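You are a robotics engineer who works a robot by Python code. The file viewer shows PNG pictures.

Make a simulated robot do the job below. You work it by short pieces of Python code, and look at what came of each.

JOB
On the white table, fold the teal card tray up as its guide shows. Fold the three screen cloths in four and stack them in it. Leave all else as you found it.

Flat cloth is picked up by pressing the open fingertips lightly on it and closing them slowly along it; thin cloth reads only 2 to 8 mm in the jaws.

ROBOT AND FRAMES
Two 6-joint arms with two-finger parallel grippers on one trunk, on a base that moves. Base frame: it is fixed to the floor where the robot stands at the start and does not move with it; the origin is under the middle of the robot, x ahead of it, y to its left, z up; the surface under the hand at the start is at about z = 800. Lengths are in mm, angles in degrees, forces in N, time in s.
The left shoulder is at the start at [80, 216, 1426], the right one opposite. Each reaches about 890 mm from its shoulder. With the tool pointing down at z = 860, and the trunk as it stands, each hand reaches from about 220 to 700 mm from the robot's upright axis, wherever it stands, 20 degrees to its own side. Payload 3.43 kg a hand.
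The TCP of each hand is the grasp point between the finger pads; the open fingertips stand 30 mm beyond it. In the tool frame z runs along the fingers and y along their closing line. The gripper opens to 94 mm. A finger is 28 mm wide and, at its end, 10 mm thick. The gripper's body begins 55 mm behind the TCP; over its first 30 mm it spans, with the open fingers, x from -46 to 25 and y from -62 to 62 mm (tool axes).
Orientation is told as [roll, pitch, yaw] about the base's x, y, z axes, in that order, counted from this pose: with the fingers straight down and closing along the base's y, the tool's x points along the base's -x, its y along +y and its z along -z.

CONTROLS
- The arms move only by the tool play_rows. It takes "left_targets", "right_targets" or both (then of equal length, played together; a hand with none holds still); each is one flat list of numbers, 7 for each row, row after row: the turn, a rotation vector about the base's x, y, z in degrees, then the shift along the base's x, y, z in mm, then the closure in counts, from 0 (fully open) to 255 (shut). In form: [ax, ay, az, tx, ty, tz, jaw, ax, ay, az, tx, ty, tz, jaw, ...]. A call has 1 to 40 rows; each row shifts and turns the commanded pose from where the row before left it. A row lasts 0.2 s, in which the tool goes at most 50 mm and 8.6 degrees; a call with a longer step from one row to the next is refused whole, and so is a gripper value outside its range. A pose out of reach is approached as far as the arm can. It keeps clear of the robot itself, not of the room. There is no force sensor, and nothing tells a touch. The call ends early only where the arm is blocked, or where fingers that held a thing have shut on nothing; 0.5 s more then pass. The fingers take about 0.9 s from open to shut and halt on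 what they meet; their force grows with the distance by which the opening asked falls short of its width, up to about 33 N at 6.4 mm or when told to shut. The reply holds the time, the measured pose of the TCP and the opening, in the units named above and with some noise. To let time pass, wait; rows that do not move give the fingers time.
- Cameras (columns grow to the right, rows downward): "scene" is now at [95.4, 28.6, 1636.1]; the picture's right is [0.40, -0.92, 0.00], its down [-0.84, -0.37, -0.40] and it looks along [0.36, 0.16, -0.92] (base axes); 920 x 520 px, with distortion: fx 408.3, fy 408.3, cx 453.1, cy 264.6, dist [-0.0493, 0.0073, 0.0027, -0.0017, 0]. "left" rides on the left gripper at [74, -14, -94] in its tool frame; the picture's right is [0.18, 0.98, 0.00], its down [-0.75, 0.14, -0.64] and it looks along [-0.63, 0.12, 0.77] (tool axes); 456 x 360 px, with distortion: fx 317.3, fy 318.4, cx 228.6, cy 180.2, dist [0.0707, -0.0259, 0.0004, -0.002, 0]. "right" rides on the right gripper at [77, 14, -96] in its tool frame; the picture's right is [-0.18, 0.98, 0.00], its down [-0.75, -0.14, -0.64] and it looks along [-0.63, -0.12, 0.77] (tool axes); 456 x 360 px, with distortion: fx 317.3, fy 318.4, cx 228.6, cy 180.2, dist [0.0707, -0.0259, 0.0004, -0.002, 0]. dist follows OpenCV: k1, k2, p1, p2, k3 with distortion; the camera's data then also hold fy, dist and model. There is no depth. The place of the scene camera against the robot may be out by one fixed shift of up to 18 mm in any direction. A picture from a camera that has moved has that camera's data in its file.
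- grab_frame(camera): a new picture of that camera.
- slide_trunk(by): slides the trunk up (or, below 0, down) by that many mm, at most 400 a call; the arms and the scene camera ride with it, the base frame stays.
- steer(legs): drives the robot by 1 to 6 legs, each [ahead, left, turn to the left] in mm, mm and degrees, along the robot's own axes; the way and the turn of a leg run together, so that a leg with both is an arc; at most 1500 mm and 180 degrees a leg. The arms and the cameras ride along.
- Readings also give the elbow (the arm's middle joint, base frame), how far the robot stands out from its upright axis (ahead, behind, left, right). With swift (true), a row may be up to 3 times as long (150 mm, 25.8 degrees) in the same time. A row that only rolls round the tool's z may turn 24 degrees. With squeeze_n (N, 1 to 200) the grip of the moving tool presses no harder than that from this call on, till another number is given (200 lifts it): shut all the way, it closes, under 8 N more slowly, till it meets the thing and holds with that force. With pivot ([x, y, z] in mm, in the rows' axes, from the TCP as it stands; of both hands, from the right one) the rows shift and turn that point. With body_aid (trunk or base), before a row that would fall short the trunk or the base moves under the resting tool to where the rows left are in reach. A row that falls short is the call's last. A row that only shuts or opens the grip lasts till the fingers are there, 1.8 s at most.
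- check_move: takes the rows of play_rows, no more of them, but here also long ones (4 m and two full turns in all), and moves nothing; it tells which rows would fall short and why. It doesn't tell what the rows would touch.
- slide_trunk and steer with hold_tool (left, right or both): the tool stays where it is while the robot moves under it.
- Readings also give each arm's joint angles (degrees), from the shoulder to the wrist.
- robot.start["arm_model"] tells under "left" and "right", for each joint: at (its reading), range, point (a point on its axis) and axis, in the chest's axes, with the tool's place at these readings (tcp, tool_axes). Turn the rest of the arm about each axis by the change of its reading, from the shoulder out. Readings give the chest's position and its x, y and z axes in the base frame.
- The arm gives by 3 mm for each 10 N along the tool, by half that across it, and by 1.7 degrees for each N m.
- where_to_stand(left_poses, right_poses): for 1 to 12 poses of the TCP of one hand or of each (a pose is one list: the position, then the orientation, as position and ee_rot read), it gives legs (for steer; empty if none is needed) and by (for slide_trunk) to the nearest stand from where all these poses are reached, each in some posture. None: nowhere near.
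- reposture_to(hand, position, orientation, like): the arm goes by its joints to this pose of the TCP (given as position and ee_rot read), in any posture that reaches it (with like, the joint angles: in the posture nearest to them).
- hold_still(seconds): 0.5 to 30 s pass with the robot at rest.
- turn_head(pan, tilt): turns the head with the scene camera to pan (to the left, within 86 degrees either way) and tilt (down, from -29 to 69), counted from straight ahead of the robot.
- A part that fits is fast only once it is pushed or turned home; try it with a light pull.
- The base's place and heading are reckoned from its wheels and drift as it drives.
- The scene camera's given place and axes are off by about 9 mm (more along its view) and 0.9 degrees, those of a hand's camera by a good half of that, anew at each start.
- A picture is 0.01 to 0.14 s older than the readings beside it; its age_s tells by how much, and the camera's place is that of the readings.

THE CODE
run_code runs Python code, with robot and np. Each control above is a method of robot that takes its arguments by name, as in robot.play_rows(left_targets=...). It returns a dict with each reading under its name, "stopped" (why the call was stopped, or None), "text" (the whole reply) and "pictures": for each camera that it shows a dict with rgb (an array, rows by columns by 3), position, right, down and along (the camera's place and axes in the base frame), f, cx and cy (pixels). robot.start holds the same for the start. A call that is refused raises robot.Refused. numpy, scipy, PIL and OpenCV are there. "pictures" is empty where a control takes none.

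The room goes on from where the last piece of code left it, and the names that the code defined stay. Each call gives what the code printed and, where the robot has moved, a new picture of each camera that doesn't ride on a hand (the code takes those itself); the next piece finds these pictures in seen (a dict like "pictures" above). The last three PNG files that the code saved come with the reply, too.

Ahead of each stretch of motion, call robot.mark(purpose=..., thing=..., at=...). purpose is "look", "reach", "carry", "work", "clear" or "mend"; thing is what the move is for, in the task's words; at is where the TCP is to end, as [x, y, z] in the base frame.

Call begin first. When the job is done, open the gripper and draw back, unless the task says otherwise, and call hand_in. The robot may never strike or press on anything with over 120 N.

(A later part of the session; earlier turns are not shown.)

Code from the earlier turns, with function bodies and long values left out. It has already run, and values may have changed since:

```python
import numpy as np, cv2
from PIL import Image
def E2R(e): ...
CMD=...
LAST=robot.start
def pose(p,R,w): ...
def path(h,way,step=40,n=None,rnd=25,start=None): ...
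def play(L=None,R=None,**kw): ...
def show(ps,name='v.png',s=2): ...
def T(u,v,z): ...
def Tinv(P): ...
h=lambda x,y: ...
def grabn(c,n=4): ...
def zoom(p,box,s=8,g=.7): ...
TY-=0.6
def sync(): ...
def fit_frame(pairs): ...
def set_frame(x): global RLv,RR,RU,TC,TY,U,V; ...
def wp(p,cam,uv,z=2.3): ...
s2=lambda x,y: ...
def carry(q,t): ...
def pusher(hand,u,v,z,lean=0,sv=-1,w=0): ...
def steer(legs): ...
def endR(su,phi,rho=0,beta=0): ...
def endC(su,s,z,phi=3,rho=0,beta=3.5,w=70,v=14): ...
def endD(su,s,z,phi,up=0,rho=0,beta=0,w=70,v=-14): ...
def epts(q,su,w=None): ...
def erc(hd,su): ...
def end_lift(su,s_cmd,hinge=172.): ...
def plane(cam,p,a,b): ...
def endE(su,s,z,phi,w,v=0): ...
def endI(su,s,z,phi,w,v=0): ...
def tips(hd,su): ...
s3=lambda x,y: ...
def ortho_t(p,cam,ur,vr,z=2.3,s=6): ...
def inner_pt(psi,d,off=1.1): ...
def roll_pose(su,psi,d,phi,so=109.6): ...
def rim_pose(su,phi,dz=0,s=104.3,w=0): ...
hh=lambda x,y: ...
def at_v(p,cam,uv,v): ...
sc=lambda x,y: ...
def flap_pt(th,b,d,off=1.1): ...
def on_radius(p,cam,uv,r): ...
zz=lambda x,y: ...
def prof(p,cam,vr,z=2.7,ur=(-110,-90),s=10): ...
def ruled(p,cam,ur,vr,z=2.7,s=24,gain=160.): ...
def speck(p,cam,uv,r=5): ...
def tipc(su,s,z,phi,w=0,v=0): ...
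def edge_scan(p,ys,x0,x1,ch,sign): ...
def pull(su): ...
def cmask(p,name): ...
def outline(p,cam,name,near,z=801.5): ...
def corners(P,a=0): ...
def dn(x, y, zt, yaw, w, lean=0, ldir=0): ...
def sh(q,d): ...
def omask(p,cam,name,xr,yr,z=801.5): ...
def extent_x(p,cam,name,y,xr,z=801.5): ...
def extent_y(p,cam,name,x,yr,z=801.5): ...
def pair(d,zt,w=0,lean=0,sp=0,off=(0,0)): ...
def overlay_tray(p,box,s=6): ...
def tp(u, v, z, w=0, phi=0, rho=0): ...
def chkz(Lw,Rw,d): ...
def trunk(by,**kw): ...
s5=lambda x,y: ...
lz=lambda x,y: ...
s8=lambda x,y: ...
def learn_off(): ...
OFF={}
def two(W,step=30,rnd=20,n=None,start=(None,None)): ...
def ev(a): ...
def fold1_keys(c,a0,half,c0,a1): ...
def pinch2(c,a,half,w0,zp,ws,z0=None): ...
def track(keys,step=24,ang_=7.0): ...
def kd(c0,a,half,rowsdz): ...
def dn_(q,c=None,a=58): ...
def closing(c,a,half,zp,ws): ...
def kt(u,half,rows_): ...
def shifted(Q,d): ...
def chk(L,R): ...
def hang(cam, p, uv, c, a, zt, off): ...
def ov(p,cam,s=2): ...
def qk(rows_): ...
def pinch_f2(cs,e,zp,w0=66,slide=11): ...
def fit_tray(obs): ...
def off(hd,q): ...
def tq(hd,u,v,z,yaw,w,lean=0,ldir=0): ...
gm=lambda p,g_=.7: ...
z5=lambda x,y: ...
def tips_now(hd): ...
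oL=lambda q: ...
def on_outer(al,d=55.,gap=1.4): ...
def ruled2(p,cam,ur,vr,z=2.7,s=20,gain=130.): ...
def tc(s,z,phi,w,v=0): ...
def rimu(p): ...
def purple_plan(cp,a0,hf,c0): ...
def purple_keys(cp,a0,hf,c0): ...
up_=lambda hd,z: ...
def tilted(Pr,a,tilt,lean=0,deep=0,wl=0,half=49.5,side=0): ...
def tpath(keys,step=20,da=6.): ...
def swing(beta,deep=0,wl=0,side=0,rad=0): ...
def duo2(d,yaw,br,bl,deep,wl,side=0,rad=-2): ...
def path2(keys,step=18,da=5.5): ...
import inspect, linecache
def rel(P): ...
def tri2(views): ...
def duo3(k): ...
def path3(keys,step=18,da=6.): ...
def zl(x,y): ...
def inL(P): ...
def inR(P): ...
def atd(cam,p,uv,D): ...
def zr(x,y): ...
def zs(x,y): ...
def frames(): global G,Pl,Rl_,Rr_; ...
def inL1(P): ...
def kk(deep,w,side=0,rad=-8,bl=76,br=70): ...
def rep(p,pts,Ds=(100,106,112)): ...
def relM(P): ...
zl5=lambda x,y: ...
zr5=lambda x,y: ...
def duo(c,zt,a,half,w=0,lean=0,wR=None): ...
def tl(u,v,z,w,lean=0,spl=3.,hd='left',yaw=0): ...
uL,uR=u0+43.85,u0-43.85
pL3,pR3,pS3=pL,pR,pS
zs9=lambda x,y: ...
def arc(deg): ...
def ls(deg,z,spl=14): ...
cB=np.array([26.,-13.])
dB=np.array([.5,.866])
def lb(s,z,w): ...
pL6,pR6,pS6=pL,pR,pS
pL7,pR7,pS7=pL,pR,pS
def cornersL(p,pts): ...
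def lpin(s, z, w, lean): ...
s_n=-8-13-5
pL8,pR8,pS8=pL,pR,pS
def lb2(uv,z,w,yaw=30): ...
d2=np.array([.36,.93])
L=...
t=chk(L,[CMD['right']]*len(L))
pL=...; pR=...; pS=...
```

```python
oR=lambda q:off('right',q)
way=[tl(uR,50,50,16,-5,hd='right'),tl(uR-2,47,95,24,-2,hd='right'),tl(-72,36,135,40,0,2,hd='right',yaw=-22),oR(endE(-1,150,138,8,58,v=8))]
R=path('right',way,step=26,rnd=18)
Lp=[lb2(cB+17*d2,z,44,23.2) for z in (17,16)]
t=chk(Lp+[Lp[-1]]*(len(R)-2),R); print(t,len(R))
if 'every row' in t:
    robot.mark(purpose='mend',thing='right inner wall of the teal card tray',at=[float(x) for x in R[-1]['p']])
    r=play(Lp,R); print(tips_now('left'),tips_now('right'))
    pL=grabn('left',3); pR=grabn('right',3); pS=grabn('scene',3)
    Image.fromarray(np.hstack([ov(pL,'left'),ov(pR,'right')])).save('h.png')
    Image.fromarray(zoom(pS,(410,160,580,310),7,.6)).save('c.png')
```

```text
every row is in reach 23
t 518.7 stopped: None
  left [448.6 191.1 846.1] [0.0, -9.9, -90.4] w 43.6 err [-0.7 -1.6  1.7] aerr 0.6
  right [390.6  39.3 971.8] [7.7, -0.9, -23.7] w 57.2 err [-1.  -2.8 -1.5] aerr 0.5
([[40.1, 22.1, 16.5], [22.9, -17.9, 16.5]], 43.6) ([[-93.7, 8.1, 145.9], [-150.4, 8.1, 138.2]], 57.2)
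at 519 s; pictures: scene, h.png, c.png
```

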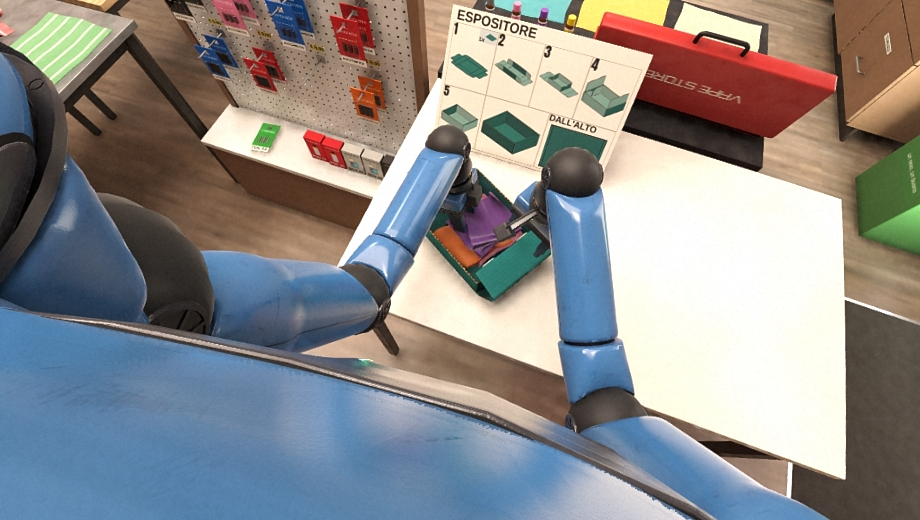

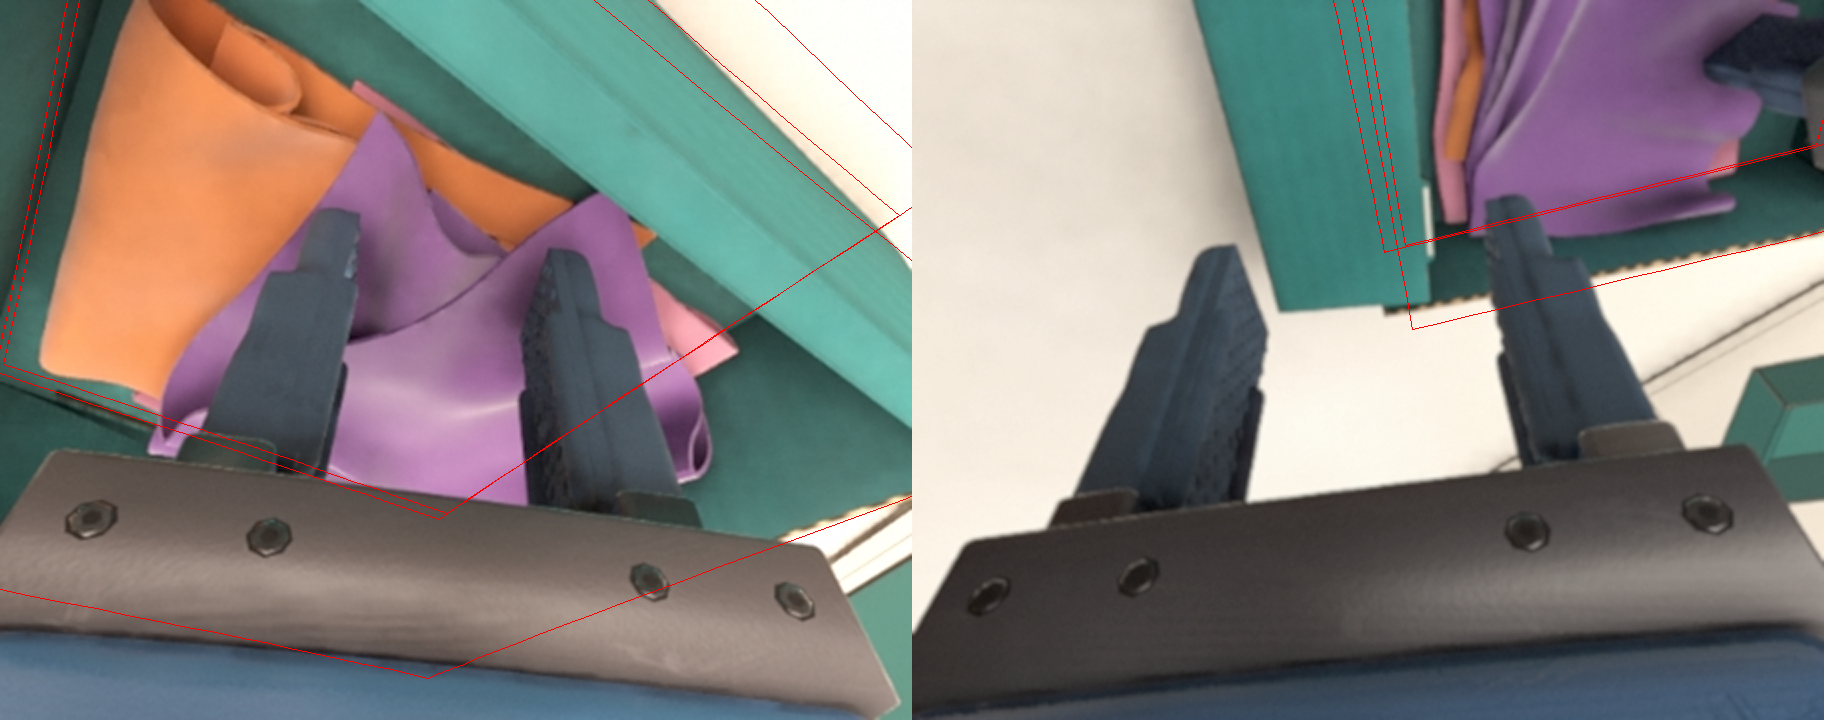

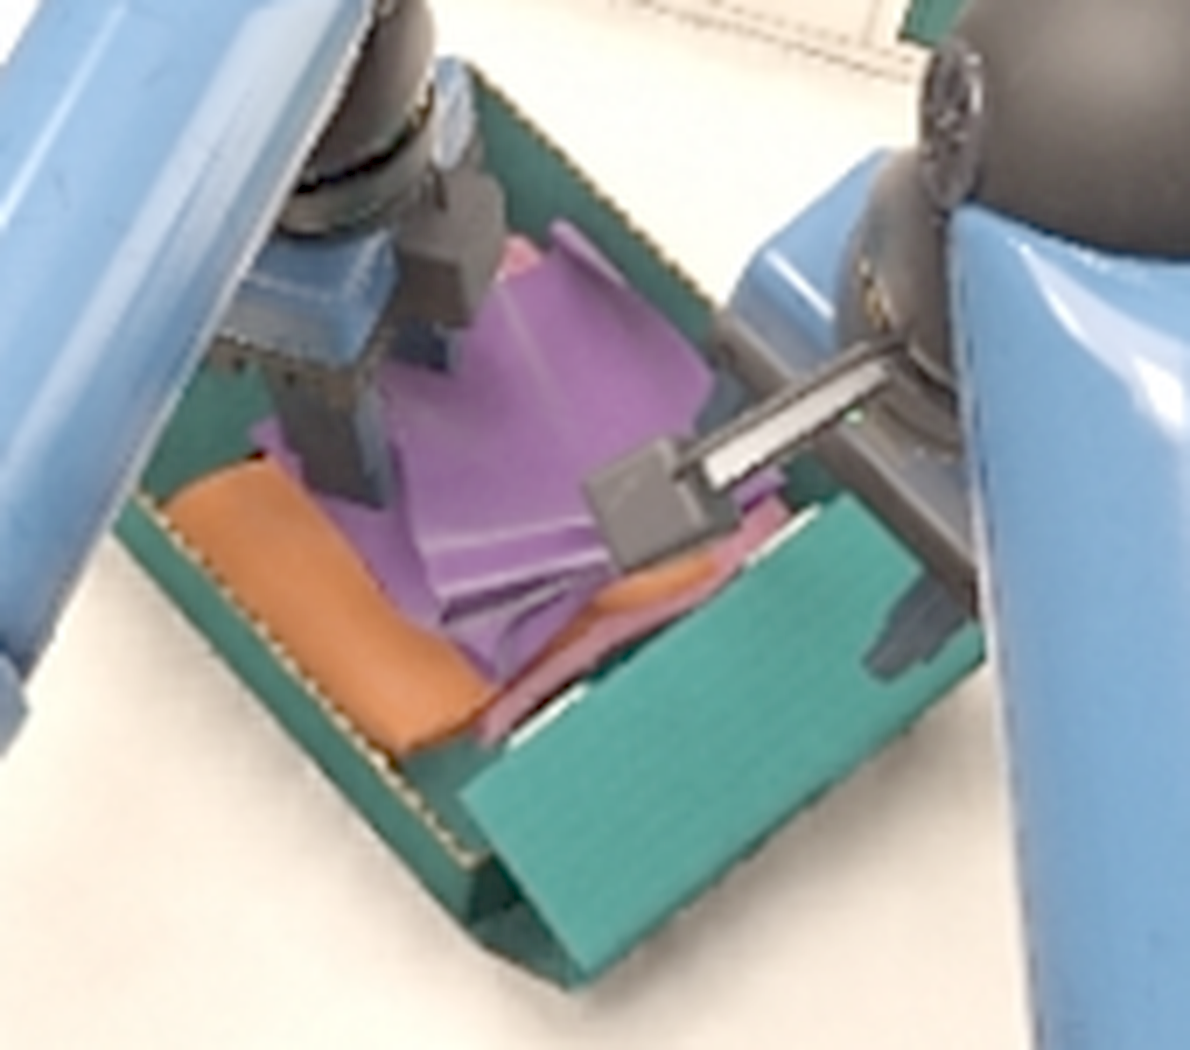

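```python
zs7=lambda x,y:(410+x/7-.5,160+y/7-.5)
print('near wall top corner before',Tinv(wp(pS3,'scene',zs9(443,990),63)).round(1),'now',Tinv(wp(pS,'scene',zs7(470,862),63)).round(1))
print('near wall top',[Tinv(wp(pS3,'scene',zs9(*q),63)).round(1) for q in ((10,570),(230,785))],[Tinv(wp(pS,'scene',zs7(*q),63)).round(1) for q in ((140,495),(300,665))])
print('far wall corner (right cam)',Tinv(wp(pR,'right',hh(1385,314),63)).round(1),Tinv(wp(pR,'right',hh(1800,238),63)).round(1),Tinv(wp(pR,'right',hh(1620,270),63)).round(1))
print('left rim inner edge',[Tinv(wp(pL,'left',h(*q),67.4)).round(1) for q in ((368,2),(640,220),(908,425))],'was',[Tinv(wp(pL6,'left',h(*q),67.4)).round(1) for q in ((588,2),(908,362))])
for nm,(a,b) in dict(edge=((1429,303),(848,492)),tab=((1434,256),(818,510))).items():
    P,e=tri2([('right',pR,hh(*a)),('scene',pS,zs7(*b))]); print(nm,Tinv(P).round(1),round(e,1))
for z in (40,48,55): print(z,'hinge',Tinv(wp(pR,'right',hh(1280,310),z)).round(1),Tinv(wp(pR,'right',hh(1196,2),z)).round(1),Tinv(wp(pS,'scene',zs7(580,988),z)).round(1))
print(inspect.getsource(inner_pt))
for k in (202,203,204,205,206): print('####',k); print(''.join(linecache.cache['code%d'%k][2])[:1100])
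```

```text
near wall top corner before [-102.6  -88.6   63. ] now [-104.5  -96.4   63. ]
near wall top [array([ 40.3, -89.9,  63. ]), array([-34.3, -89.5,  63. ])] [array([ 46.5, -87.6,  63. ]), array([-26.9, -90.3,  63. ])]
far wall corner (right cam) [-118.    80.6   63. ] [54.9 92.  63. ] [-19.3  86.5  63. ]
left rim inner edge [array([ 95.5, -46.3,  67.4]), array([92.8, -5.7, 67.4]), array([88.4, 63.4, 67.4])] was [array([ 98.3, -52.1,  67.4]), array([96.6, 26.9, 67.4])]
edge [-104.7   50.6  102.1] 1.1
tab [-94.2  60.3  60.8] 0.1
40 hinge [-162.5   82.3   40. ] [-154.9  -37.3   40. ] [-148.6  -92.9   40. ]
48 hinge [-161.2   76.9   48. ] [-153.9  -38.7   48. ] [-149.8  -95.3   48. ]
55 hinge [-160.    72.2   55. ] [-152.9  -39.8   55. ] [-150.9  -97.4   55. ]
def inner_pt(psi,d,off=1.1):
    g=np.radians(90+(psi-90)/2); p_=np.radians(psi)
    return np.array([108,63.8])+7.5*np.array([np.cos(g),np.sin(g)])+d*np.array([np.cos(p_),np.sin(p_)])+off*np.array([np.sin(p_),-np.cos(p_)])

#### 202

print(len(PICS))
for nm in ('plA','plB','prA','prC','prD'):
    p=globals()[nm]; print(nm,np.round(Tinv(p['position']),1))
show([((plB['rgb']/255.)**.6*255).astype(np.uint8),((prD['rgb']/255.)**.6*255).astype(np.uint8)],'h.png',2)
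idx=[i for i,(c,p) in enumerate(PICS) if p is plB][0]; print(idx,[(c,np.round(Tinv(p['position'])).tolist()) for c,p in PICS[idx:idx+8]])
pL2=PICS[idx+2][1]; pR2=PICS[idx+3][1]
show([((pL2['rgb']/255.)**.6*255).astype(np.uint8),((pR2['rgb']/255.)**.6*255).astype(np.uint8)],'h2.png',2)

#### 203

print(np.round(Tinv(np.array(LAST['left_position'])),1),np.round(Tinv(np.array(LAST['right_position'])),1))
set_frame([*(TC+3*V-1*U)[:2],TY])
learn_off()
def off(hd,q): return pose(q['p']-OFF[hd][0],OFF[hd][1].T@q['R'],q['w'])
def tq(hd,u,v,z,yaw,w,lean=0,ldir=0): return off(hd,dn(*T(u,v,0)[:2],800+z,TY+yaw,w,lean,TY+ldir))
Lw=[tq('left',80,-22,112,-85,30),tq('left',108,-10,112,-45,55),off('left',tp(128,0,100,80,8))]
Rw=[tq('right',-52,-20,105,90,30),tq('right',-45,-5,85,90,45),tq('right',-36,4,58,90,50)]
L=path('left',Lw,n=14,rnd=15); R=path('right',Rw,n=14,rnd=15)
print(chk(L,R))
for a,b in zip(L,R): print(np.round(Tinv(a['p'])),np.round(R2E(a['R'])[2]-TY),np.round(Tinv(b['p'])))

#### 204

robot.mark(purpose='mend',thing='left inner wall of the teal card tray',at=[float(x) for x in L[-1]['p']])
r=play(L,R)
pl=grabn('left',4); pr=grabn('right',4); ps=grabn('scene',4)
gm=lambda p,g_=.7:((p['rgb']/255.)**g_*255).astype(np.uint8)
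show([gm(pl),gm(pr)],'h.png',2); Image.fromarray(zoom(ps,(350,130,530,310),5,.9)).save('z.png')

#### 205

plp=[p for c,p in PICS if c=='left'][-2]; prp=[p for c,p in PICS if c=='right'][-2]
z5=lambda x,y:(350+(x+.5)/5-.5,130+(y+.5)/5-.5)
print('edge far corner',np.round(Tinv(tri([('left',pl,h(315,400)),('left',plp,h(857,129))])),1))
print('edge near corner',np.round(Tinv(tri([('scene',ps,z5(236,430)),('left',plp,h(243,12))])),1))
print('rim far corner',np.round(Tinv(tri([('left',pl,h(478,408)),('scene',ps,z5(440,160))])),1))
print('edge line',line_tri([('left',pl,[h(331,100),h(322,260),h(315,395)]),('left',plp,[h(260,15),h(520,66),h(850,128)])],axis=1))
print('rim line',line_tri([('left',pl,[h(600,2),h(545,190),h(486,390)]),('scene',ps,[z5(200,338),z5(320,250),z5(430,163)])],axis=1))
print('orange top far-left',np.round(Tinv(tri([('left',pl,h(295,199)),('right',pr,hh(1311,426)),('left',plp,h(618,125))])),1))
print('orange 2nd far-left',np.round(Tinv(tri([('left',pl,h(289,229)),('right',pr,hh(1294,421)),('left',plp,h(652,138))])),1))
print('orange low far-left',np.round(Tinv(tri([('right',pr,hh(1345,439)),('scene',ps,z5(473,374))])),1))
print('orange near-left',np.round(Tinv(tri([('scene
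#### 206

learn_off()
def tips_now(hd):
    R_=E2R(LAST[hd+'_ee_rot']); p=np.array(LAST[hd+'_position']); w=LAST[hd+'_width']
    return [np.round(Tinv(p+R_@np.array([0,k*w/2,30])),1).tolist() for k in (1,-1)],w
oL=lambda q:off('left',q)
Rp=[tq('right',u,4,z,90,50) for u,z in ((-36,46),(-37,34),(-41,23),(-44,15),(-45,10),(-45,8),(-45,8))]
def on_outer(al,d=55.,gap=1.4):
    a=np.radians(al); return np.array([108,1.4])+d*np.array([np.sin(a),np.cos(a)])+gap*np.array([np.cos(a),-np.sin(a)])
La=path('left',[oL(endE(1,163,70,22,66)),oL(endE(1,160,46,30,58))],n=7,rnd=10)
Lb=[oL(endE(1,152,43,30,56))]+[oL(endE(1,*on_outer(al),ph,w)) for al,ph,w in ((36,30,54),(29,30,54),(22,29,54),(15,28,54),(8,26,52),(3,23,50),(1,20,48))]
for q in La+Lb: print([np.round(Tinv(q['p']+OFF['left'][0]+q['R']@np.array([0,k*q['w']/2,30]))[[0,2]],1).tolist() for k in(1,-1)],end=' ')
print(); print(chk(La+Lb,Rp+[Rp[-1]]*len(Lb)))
at 519 s; pictures: none, as the robot has not moved
```

```python
CLpin=dict(CMD['left'])
set_frame([*T(-7,-2.3,0)[:2],TY-3.6]); 
OFF['right']=(np.array(LAST['right_position'])-CMD['right']['p'],E2R(LAST['right_ee_rot'])@CMD['right']['R'].T)
La=path('right',[oR(endE(-1,157,100,15,60)),oR(endE(-1,165,68,26,66)),oR(endE(-1,162,46,31,62))],n=8,rnd=10)
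Lb=[oR(endE(-1,153,43,31,61))]+[oR(endE(-1,*on_outer(al),ph,w)) for al,ph,w in ((36,31,60),(29,30,59),(22,29,58),(15,28,58),(8,26,58),(3,23,58),(1,20,58))]
C=[endI(-1,*a) for a in((55,68,15,57.5),(55,58,11,57),(55,51,9,56.6))]+[roll_pose(-1,*a) for a in((209,50,8,111),(217,50.5,6,111),(225,51,4,111),(233,51.5,3,111),(241,52,2,111),(248,52,1,111),(255,52,0,111.3))]
C=[oR(q) for q in C]
for q in La+Lb+C: print([np.round(Tinv(q['p']+OFF['right'][0]+q['R']@np.array([0,k*q['w']/2,30]))[[0,2]],1).tolist() for k in(1,-1)],end=' ')
t=chk([CMD['left']]*len(La+Lb+C),La+Lb+C); print(); print(t)
if 'every row' in t:
    robot.mark(purpose='mend',thing='right inner wall of the teal card tray',at=[float(x) for x in C[-1]['p']])
    r=play(None,La+Lb); print(tips_now('left'),tips_now('right'))
    pL=grabn('left',2); pR=grabn('right',3); pS=grabn('scene',3)
    Image.fromarray(np.hstack([ov(pL,'left'),ov(pR,'right')])).save('h.png')
    Image.fromarray(zoom(pS,(410,160,580,310),7,.6)).save('c.png')
```

```text
[[-88.4, 139.4], [-146.0, 130.1]] [[-94.1, 126.5], [-152.0, 114.0]] [[-99.1, 115.0], [-157.3, 99.0]] [[-101.3, 108.5], [-160.1, 88.5]] [[-103.3, 102.7], [-162.6, 78.5]] [[-105.6, 96.2], [-164.5, 67.9]] [[-107.8, 84.4], [-163.1, 53.5]] [[-108.9, 77.8], [-162.1, 46.0]] [[-100.7, 74.3], [-153.1, 43.0]] [[-90.1, 75.9], [-141.6, 45.1]] [[-84.8, 78.2], [-136.0, 48.9]] [[-79.2, 79.9], [-130.0, 51.9]] [[-72.4, 81.3], [-123.7, 54.2]] [[-65.0, 81.0], [-117.2, 55.7]] [[-58.9, 78.8], [-112.4, 56.3]] [[-55.9, 76.1], [-110.5, 56.4]] [[-55.1, 67.9], [-110.6, 53.2]] [[-55.1, 57.9], [-111.0, 47.2]] [[-55.1, 50.9], [-111.0, 42.2]] [[-57.3, 44.2], [-111.1, 36.8]] [[-60.4, 37.6], [-111.1, 32.4]] [[-64.3, 31.3], [-111.1, 28.2]] [[-69.1, 25.7], [-111.1, 23.6]] [[-74.6, 20.7], [-111.1, 19.5]] [[-80.2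, 17.4], [-111.1, 16.9]] [[-86.1, 14.8], [-111.4, 14.9]] 
every row is in reach
t 522.2 stopped: None
  left [449.1 191.5 846.1] [0.0, -9.8, -90.4] w 43.6 err [-0.2 -1.2  1.7] aerr 0.7
  right [386.6  70.5 894.8] [19.8, 0.0, -27.3] w 57.2 err [-0.9 -1.6 -1.2] aerr 0.5
([[49.1, 21.7, 16.5], [29.5, -17.3, 16.5]], 43.6) ([[-55.3, -0.3, 76.3], [-109.1, -0.4, 56.9]], 57.2)
at 522 s; pictures: scene, h.png, c.png
```

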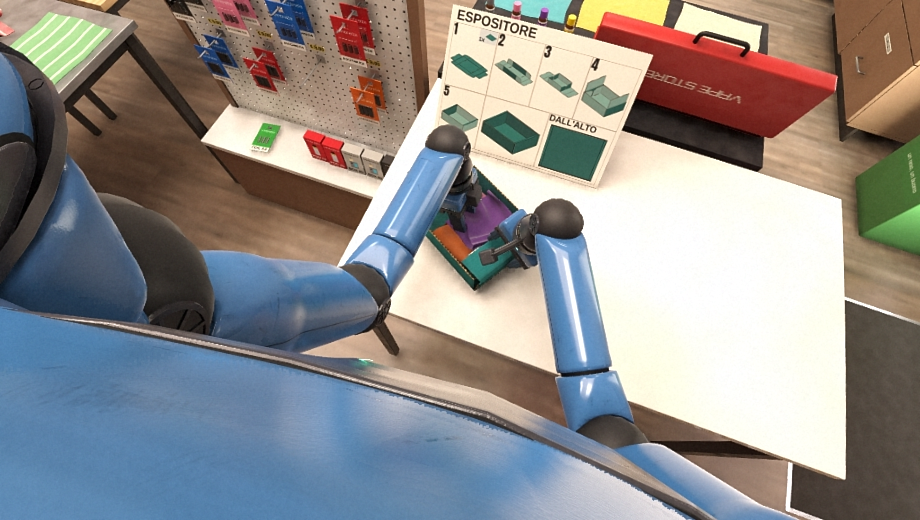

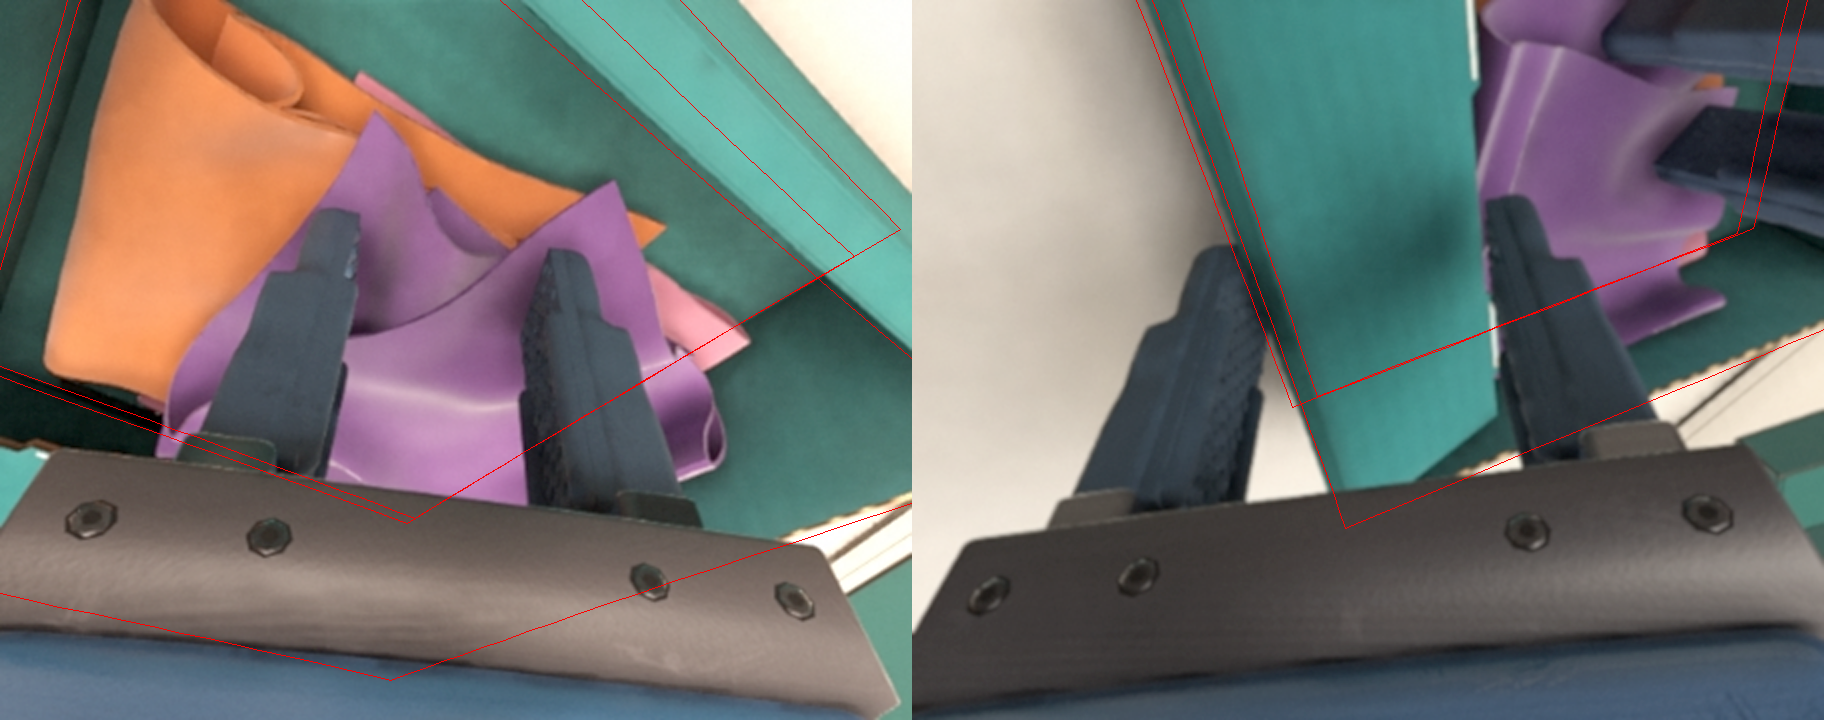

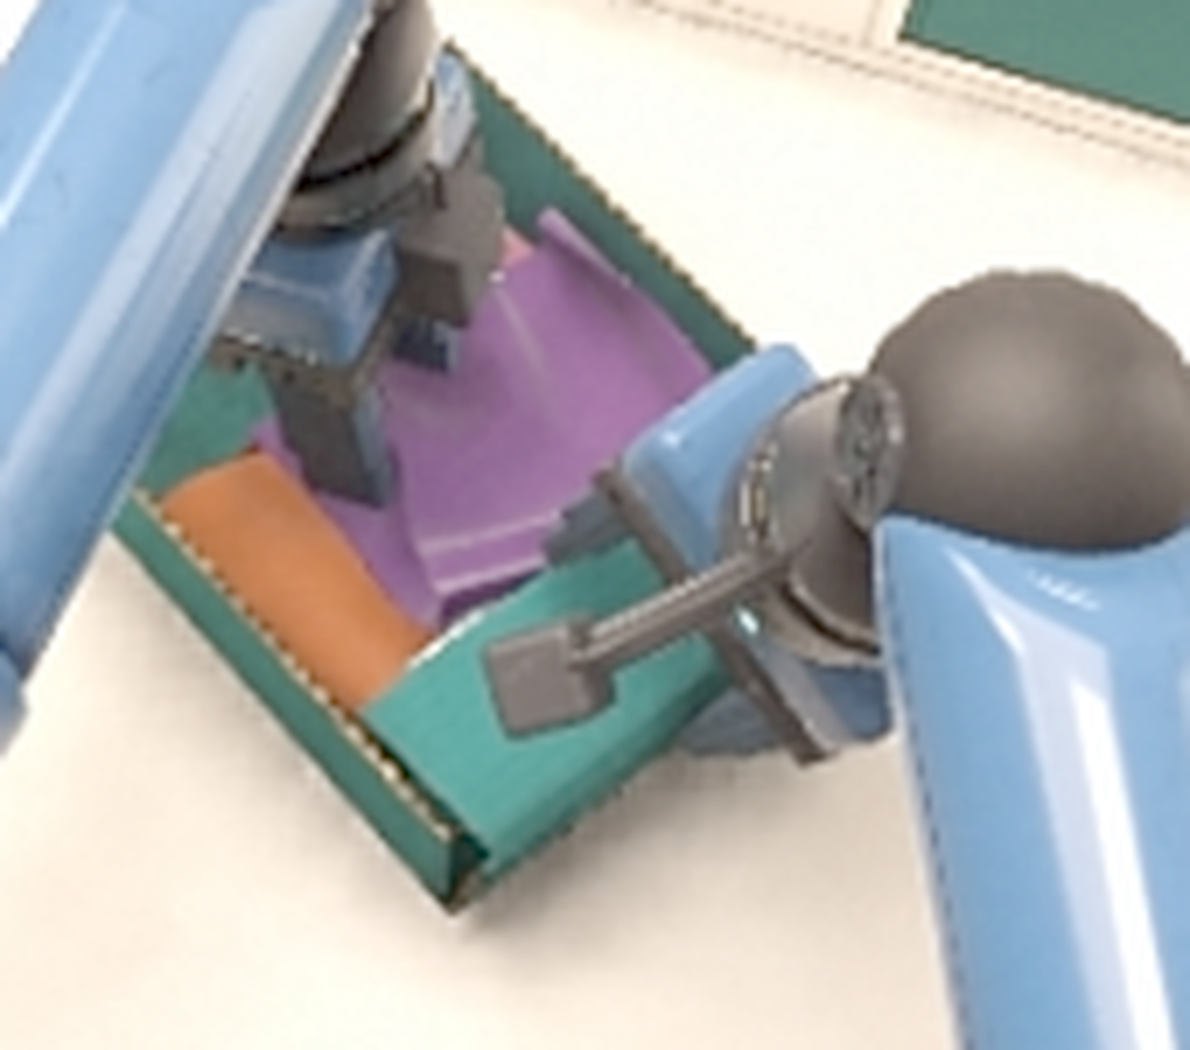

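```python
print('near wall top corner',Tinv(wp(pS,'scene',zs7(447,836),63)).round(1),[Tinv(wp(pS,'scene',zs7(*q),63)).round(1) for q in ((135,490),(300,665))])
print('far wall',[Tinv(wp(pR,'right',hh(*q),63)).round(1) for q in ((1470,472),(1680,388),(1810,328))])
print('left rim inner edge',[Tinv(wp(pL,'left',h(*q),67.4)).round(1) for q in ((505,2),(700,172),(908,352))])
for nm,(a,b) in dict(tabN=((1476,80),(462,612)),).items():
    P,e=tri2([('right',pR,hh(*a)),('scene',pS,zs7(*b))]); print(nm,Tinv(P).round(1),round(e,1))
for z in (45,55,65): print(z,'free edge',[Tinv(wp(pR,'right',hh(*q),z)).round(1) for q in ((1470,100),(1497,412))],Tinv(wp(pS,'scene',zs7(363,715),z)).round(1))
print('rim outer',[Tinv(wp(pR,'right',hh(*q),67)).round(1) for q in ((1185,2),(1345,490))],Tinv(wp(pS,'scene',zs7(490,862),66)).round(1),'foot',[Tinv(wp(pR,'right',hh(*q),1)).round(1) for q in ((1152,2),(1232,225))],Tinv(wp(pS,'scene',zs7(455,912),1)).round(1))
```

```text
near wall top corner [-93.  -87.8  63. ] [array([ 50.4, -88.6,  63. ]), array([-25.3, -86.6,  63. ])]
far wall [array([-61.5,  92.1,  63. ]), array([22.4, 93.7, 63. ]), array([76.3, 89.9, 63. ])]
left rim inner edge [array([108.4, -39.8,  67.4]), array([108.7,  -9.4,  67.4]), array([108.6,  40.7,  67.4])]
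tabN [-28.6 -22.   21.9] 1.9
45 free edge [array([-41.4, -24. ,  45. ]), array([-41.1,  89.2,  45. ])] [-43.5 -77.   45. ]
55 free edge [array([-46. , -27.8,  55. ]), array([-45.8,  77.9,  55. ])] [-46.6 -80.   55. ]
65 free edge [array([-50.6, -31.7,  65. ]), array([-50.4,  66.6,  65. ])] [-49.7 -83.   65. ]
rim outer [array([-103.2,  -63.8,   67. ]), array([-104.5,   71.1,   67. ])] [-107.4  -84.3   66. ] foot [array([-106.8,  -56.1,    1. ]), array([-107.6,    7.2,    1. ])] [-97.7 -83.8   1. ]
at 522 s; pictures: none, as the robot has not moved
```

```python
set_frame([*T(8,1.3,0)[:2],TY])
C=[endI(-1,*a) for a in((59,70,16,57.5),(57,59,11,57),(56,51,9,56))]+[roll_pose(-1,*a) for a in((209,50,8,111.5),(217,50.5,6,111.5),(225,51,4,111.5),(233,51.5,3,111.5),(241,52,2,111.5),(248,52,1,111.5),(255,52,0,111.5))]
C=[oR(q) for q in C]
t=chk([CMD['left']]*len(C),C); print(t)
if 'every row' in t:
    r=play(None,C); print(tips_now('left'),tips_now('right'))
    pL=grabn('left',2); pR=grabn('right',6); pS=grabn('scene',3)
    Image.fromarray(np.hstack([ov(pL,'left'),ov(pR,'right')])).save('h.png')
    Image.fromarray(zoom(pS,(410,160,580,310),7,.6)).save('c.png')
    Image.fromarray(ruled2(pR,'right',(-118,-72),(-60,-12))).save('z2.png')
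```

```text
every row is in reach
t 524.9 stopped: None
  left [449.2 191.5 846.1] [0.0, -9.9, -90.4] w 43.6 err [-0.1 -1.2  1.7] aerr 0.6
  right [389.2  71.8 845. ] [0.3, 0.1, -27.4] w 25.2 err [-0.6 -2.1 -1.3] aerr 0.7
([[41.1, 20.5, 16.5], [21.5, -18.4, 16.5]], 43.6) ([[-85.2, 0.0, 15.1], [-110.4, -0.1, 14.9]], 25.2)
at 525 s; pictures: scene, h.png, c.png, z2.png
```

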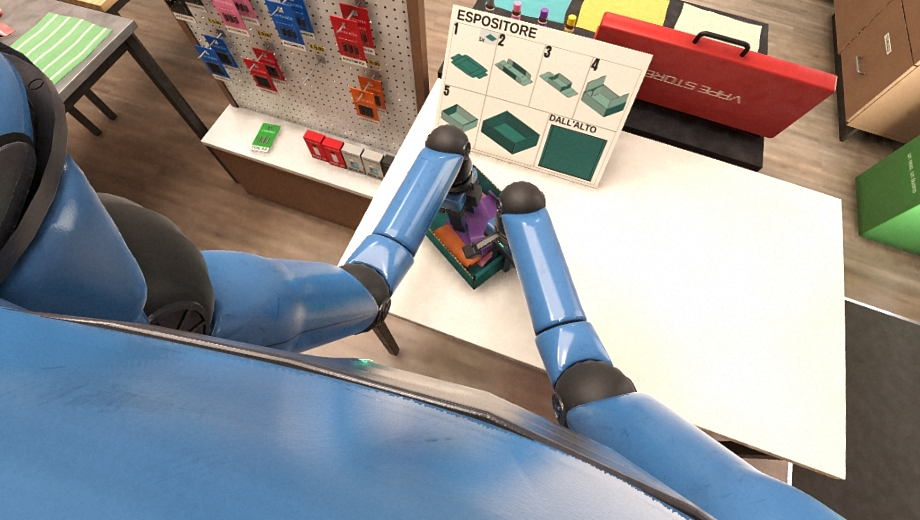

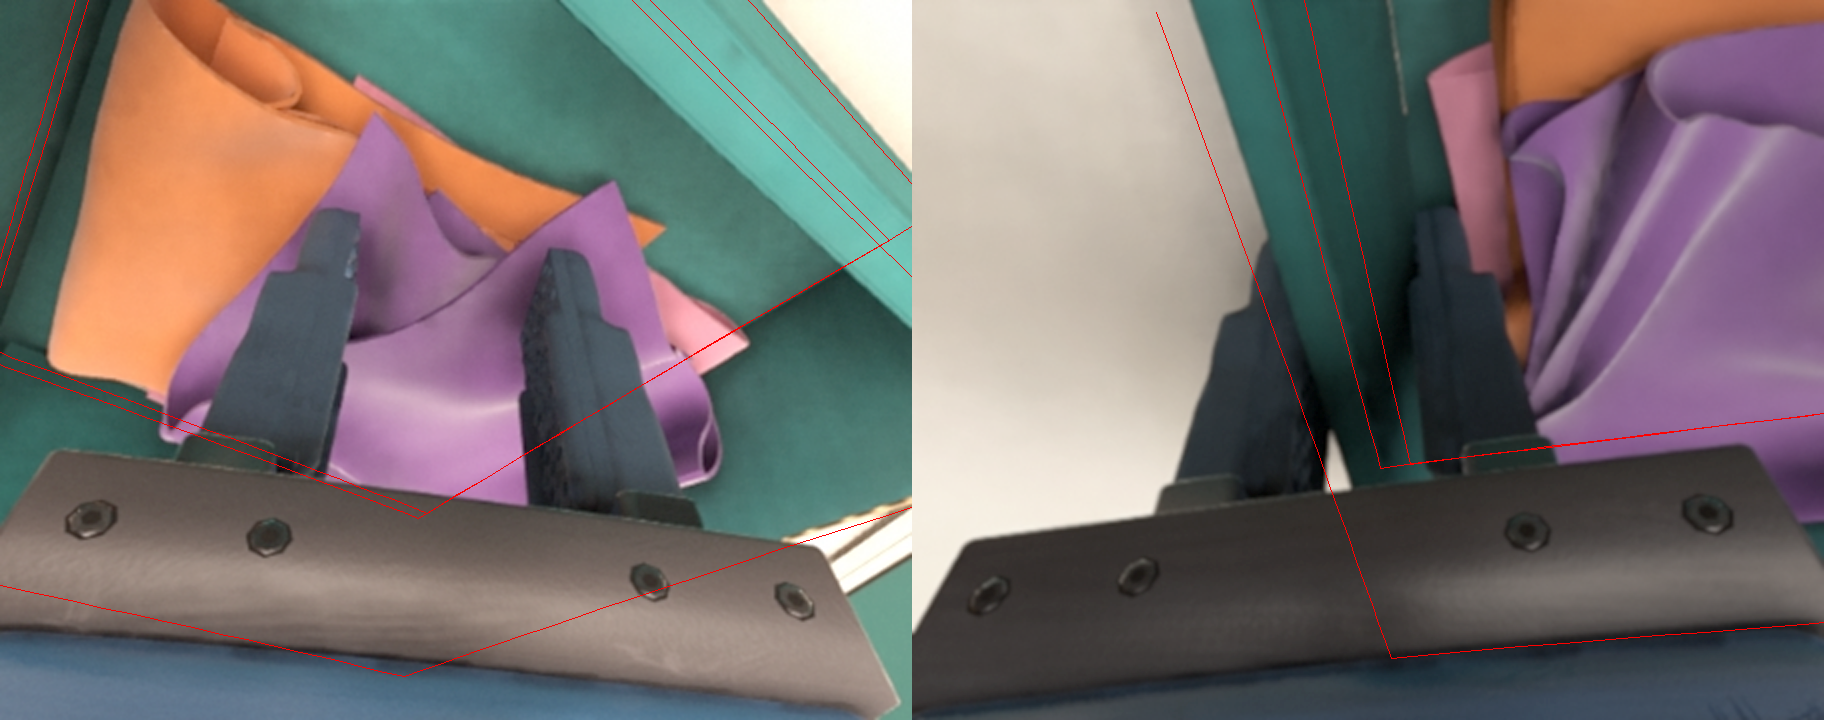

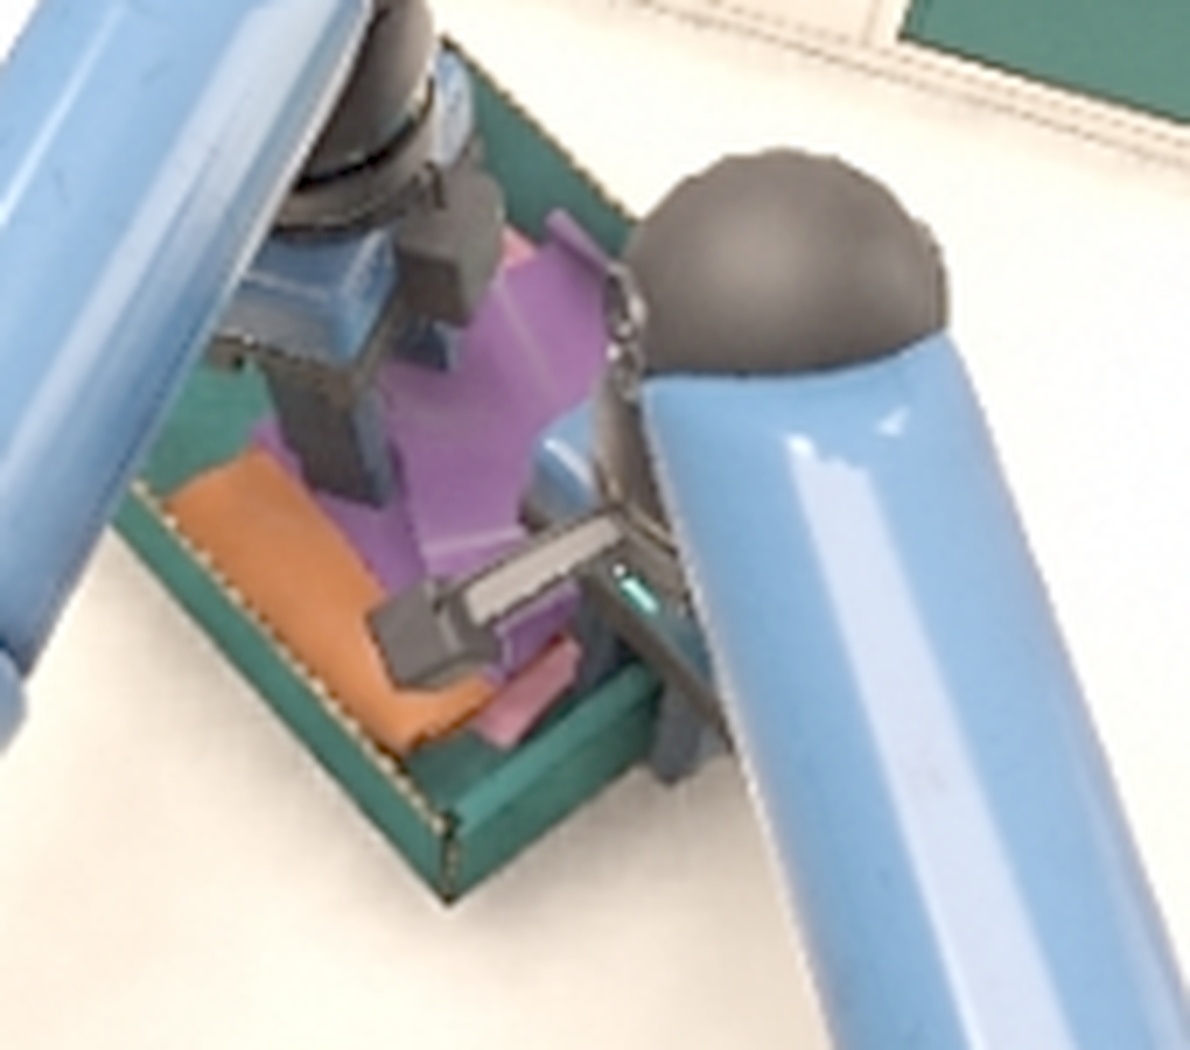

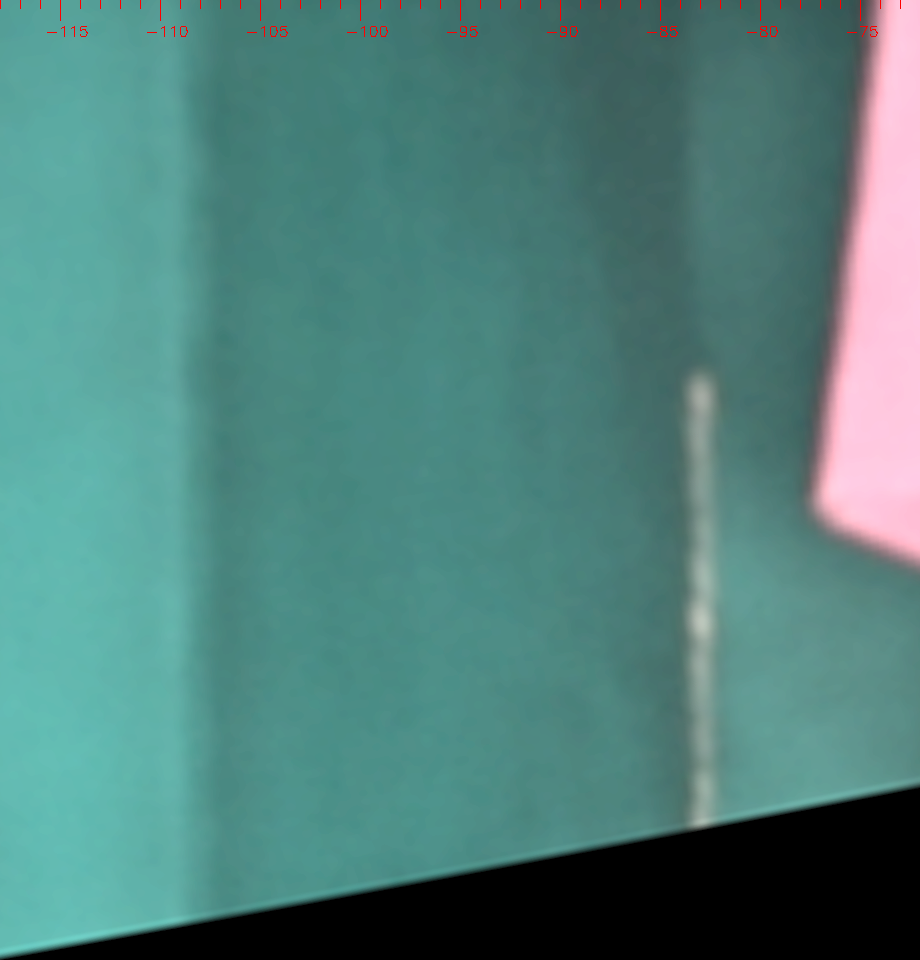

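```python
li=[Tinv(wp(pL,'left',h(*q),67.4))[0].round(1) for q in ((561,2),(730,160),(908,327))]; ro=[Tinv(wp(pR,'right',hh(*q),67))[0].round(1) for q in ((1192,2),(1270,240),(1352,488))]; print(li,ro)
set_frame([*T(3.4,0,0)[:2],TY])
OFF['right']=(np.array(LAST['right_position'])-CMD['right']['p'],E2R(LAST['right_ee_rot'])@CMD['right']['R'].T)
def tcr(s,z,phi,w,v=0): return oR(tipc(-1,s,z,phi,w,v))
print(tips_now('right'))
D=[tcr(102,15,-.3,20),tcr(103.6,15,-.6,0),tcr(103.6,15,-.6,0)]
robot.mark(purpose='mend',thing='right inner wall of the teal card tray',at=[float(x) for x in D[-1]['p']])
r=play(None,D,squeeze_n=13); print(tips_now('left'),tips_now('right'))
pR1=grabn('right',8); pL=grabn('left',2)
Image.fromarray(np.hstack([ov(pL,'left'),ov(pR1,'right')])).save('h.png')
Image.fromarray(ruled2(pR1,'right',(-114,-86),(-56,-12))).save('z2.png')
```

```text
[np.float64(104.0), np.float64(104.0), np.float64(103.4)] [np.float64(-104.1), np.float64(-104.3), np.float64(-104.2)]
([[-88.6, 0.0, 15.1], [-113.8, -0.1, 14.9]], 25.2)
t 526.4 stopped: None
  left [449.1 191.5 846.2] [0.0, -9.8, -90.4] w 43.6 err [-0.2 -1.2  1.8] aerr 0.7
  right [388.7  70.  846. ] [-0.4, 0.1, -27.2] w 15.8 err [-0.3 -2.2 -0.3] aerr 0.8
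([[37.7, 20.4, 16.6], [18.1, -18.6, 16.6]], 43.6) ([[-95.5, 0.3, 15.9], [-111.3, 0.3, 16.1]], 15.8)
at 527 s; pictures: scene, h.png, z2.png
```

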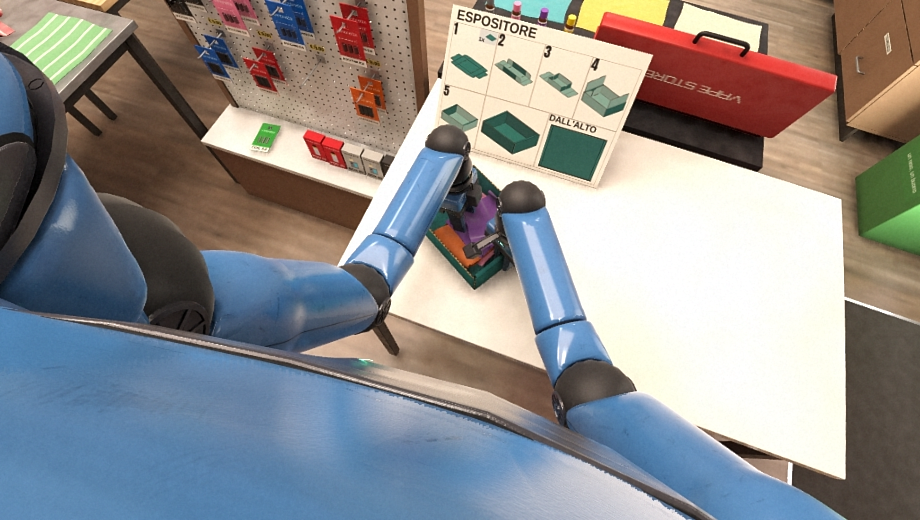

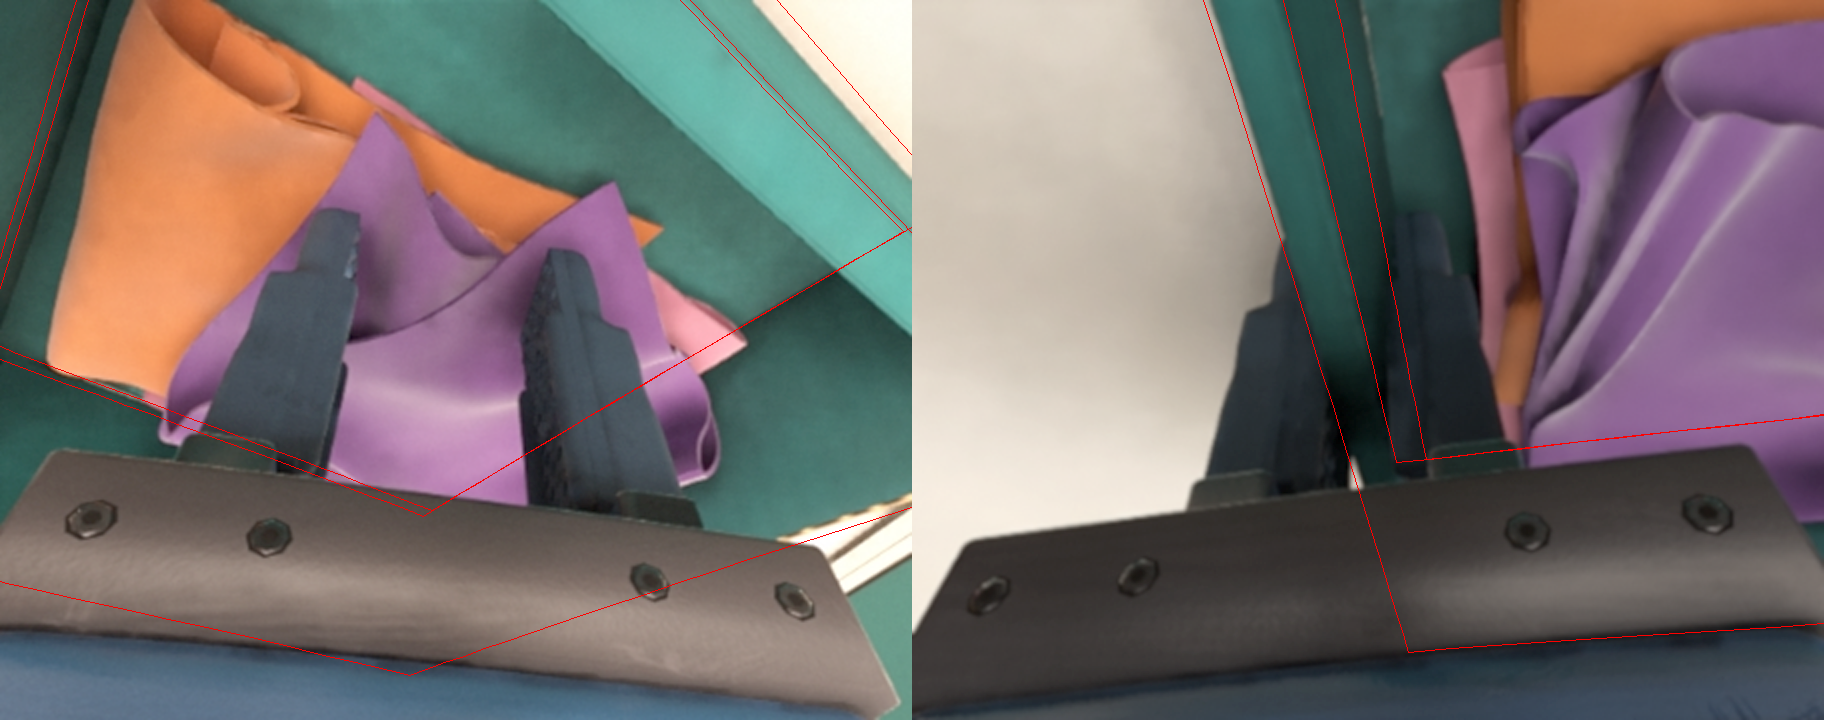

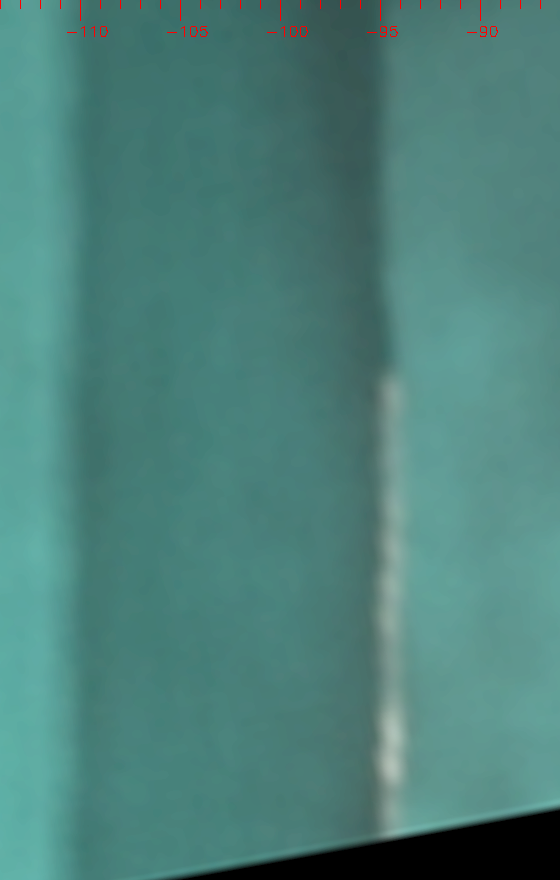

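```python
D=[tcr(103.9,16,-.6,0),tcr(104.2,16,-.6,0),tcr(104.2,16,-.6,0)]
r=play(None,D,squeeze_n=21); print(tips_now('left'),tips_now('right'))
pR2=grabn('right',8)
show([gm(pR1),gm(pR2)],'h.png',2)
Image.fromarray(np.hstack([ruled2(p,'right',(-114,-86),(-56,-12)) for p in (pR1,pR2)])).save('z2.png')
```

```text
t 527.2 stopped: None
  left [449.2 191.7 846.1] [0.0, -9.8, -90.4] w 43.6 err [-0.1 -1.   1.7] aerr 0.7
  right [388.1  69.7 846.1] [-0.7, 0.0, -27.0] w 14.0 err [-0.6 -1.9 -1.2] aerr 0.6
([[38.0, 20.4, 16.5], [18.3, -18.6, 16.5]], 43.6) ([[-97.1, -0.0, 16.0], [-111.1, 0.0, 16.2]], 14.0)
at 527 s; pictures: scene, h.png, z2.png
```

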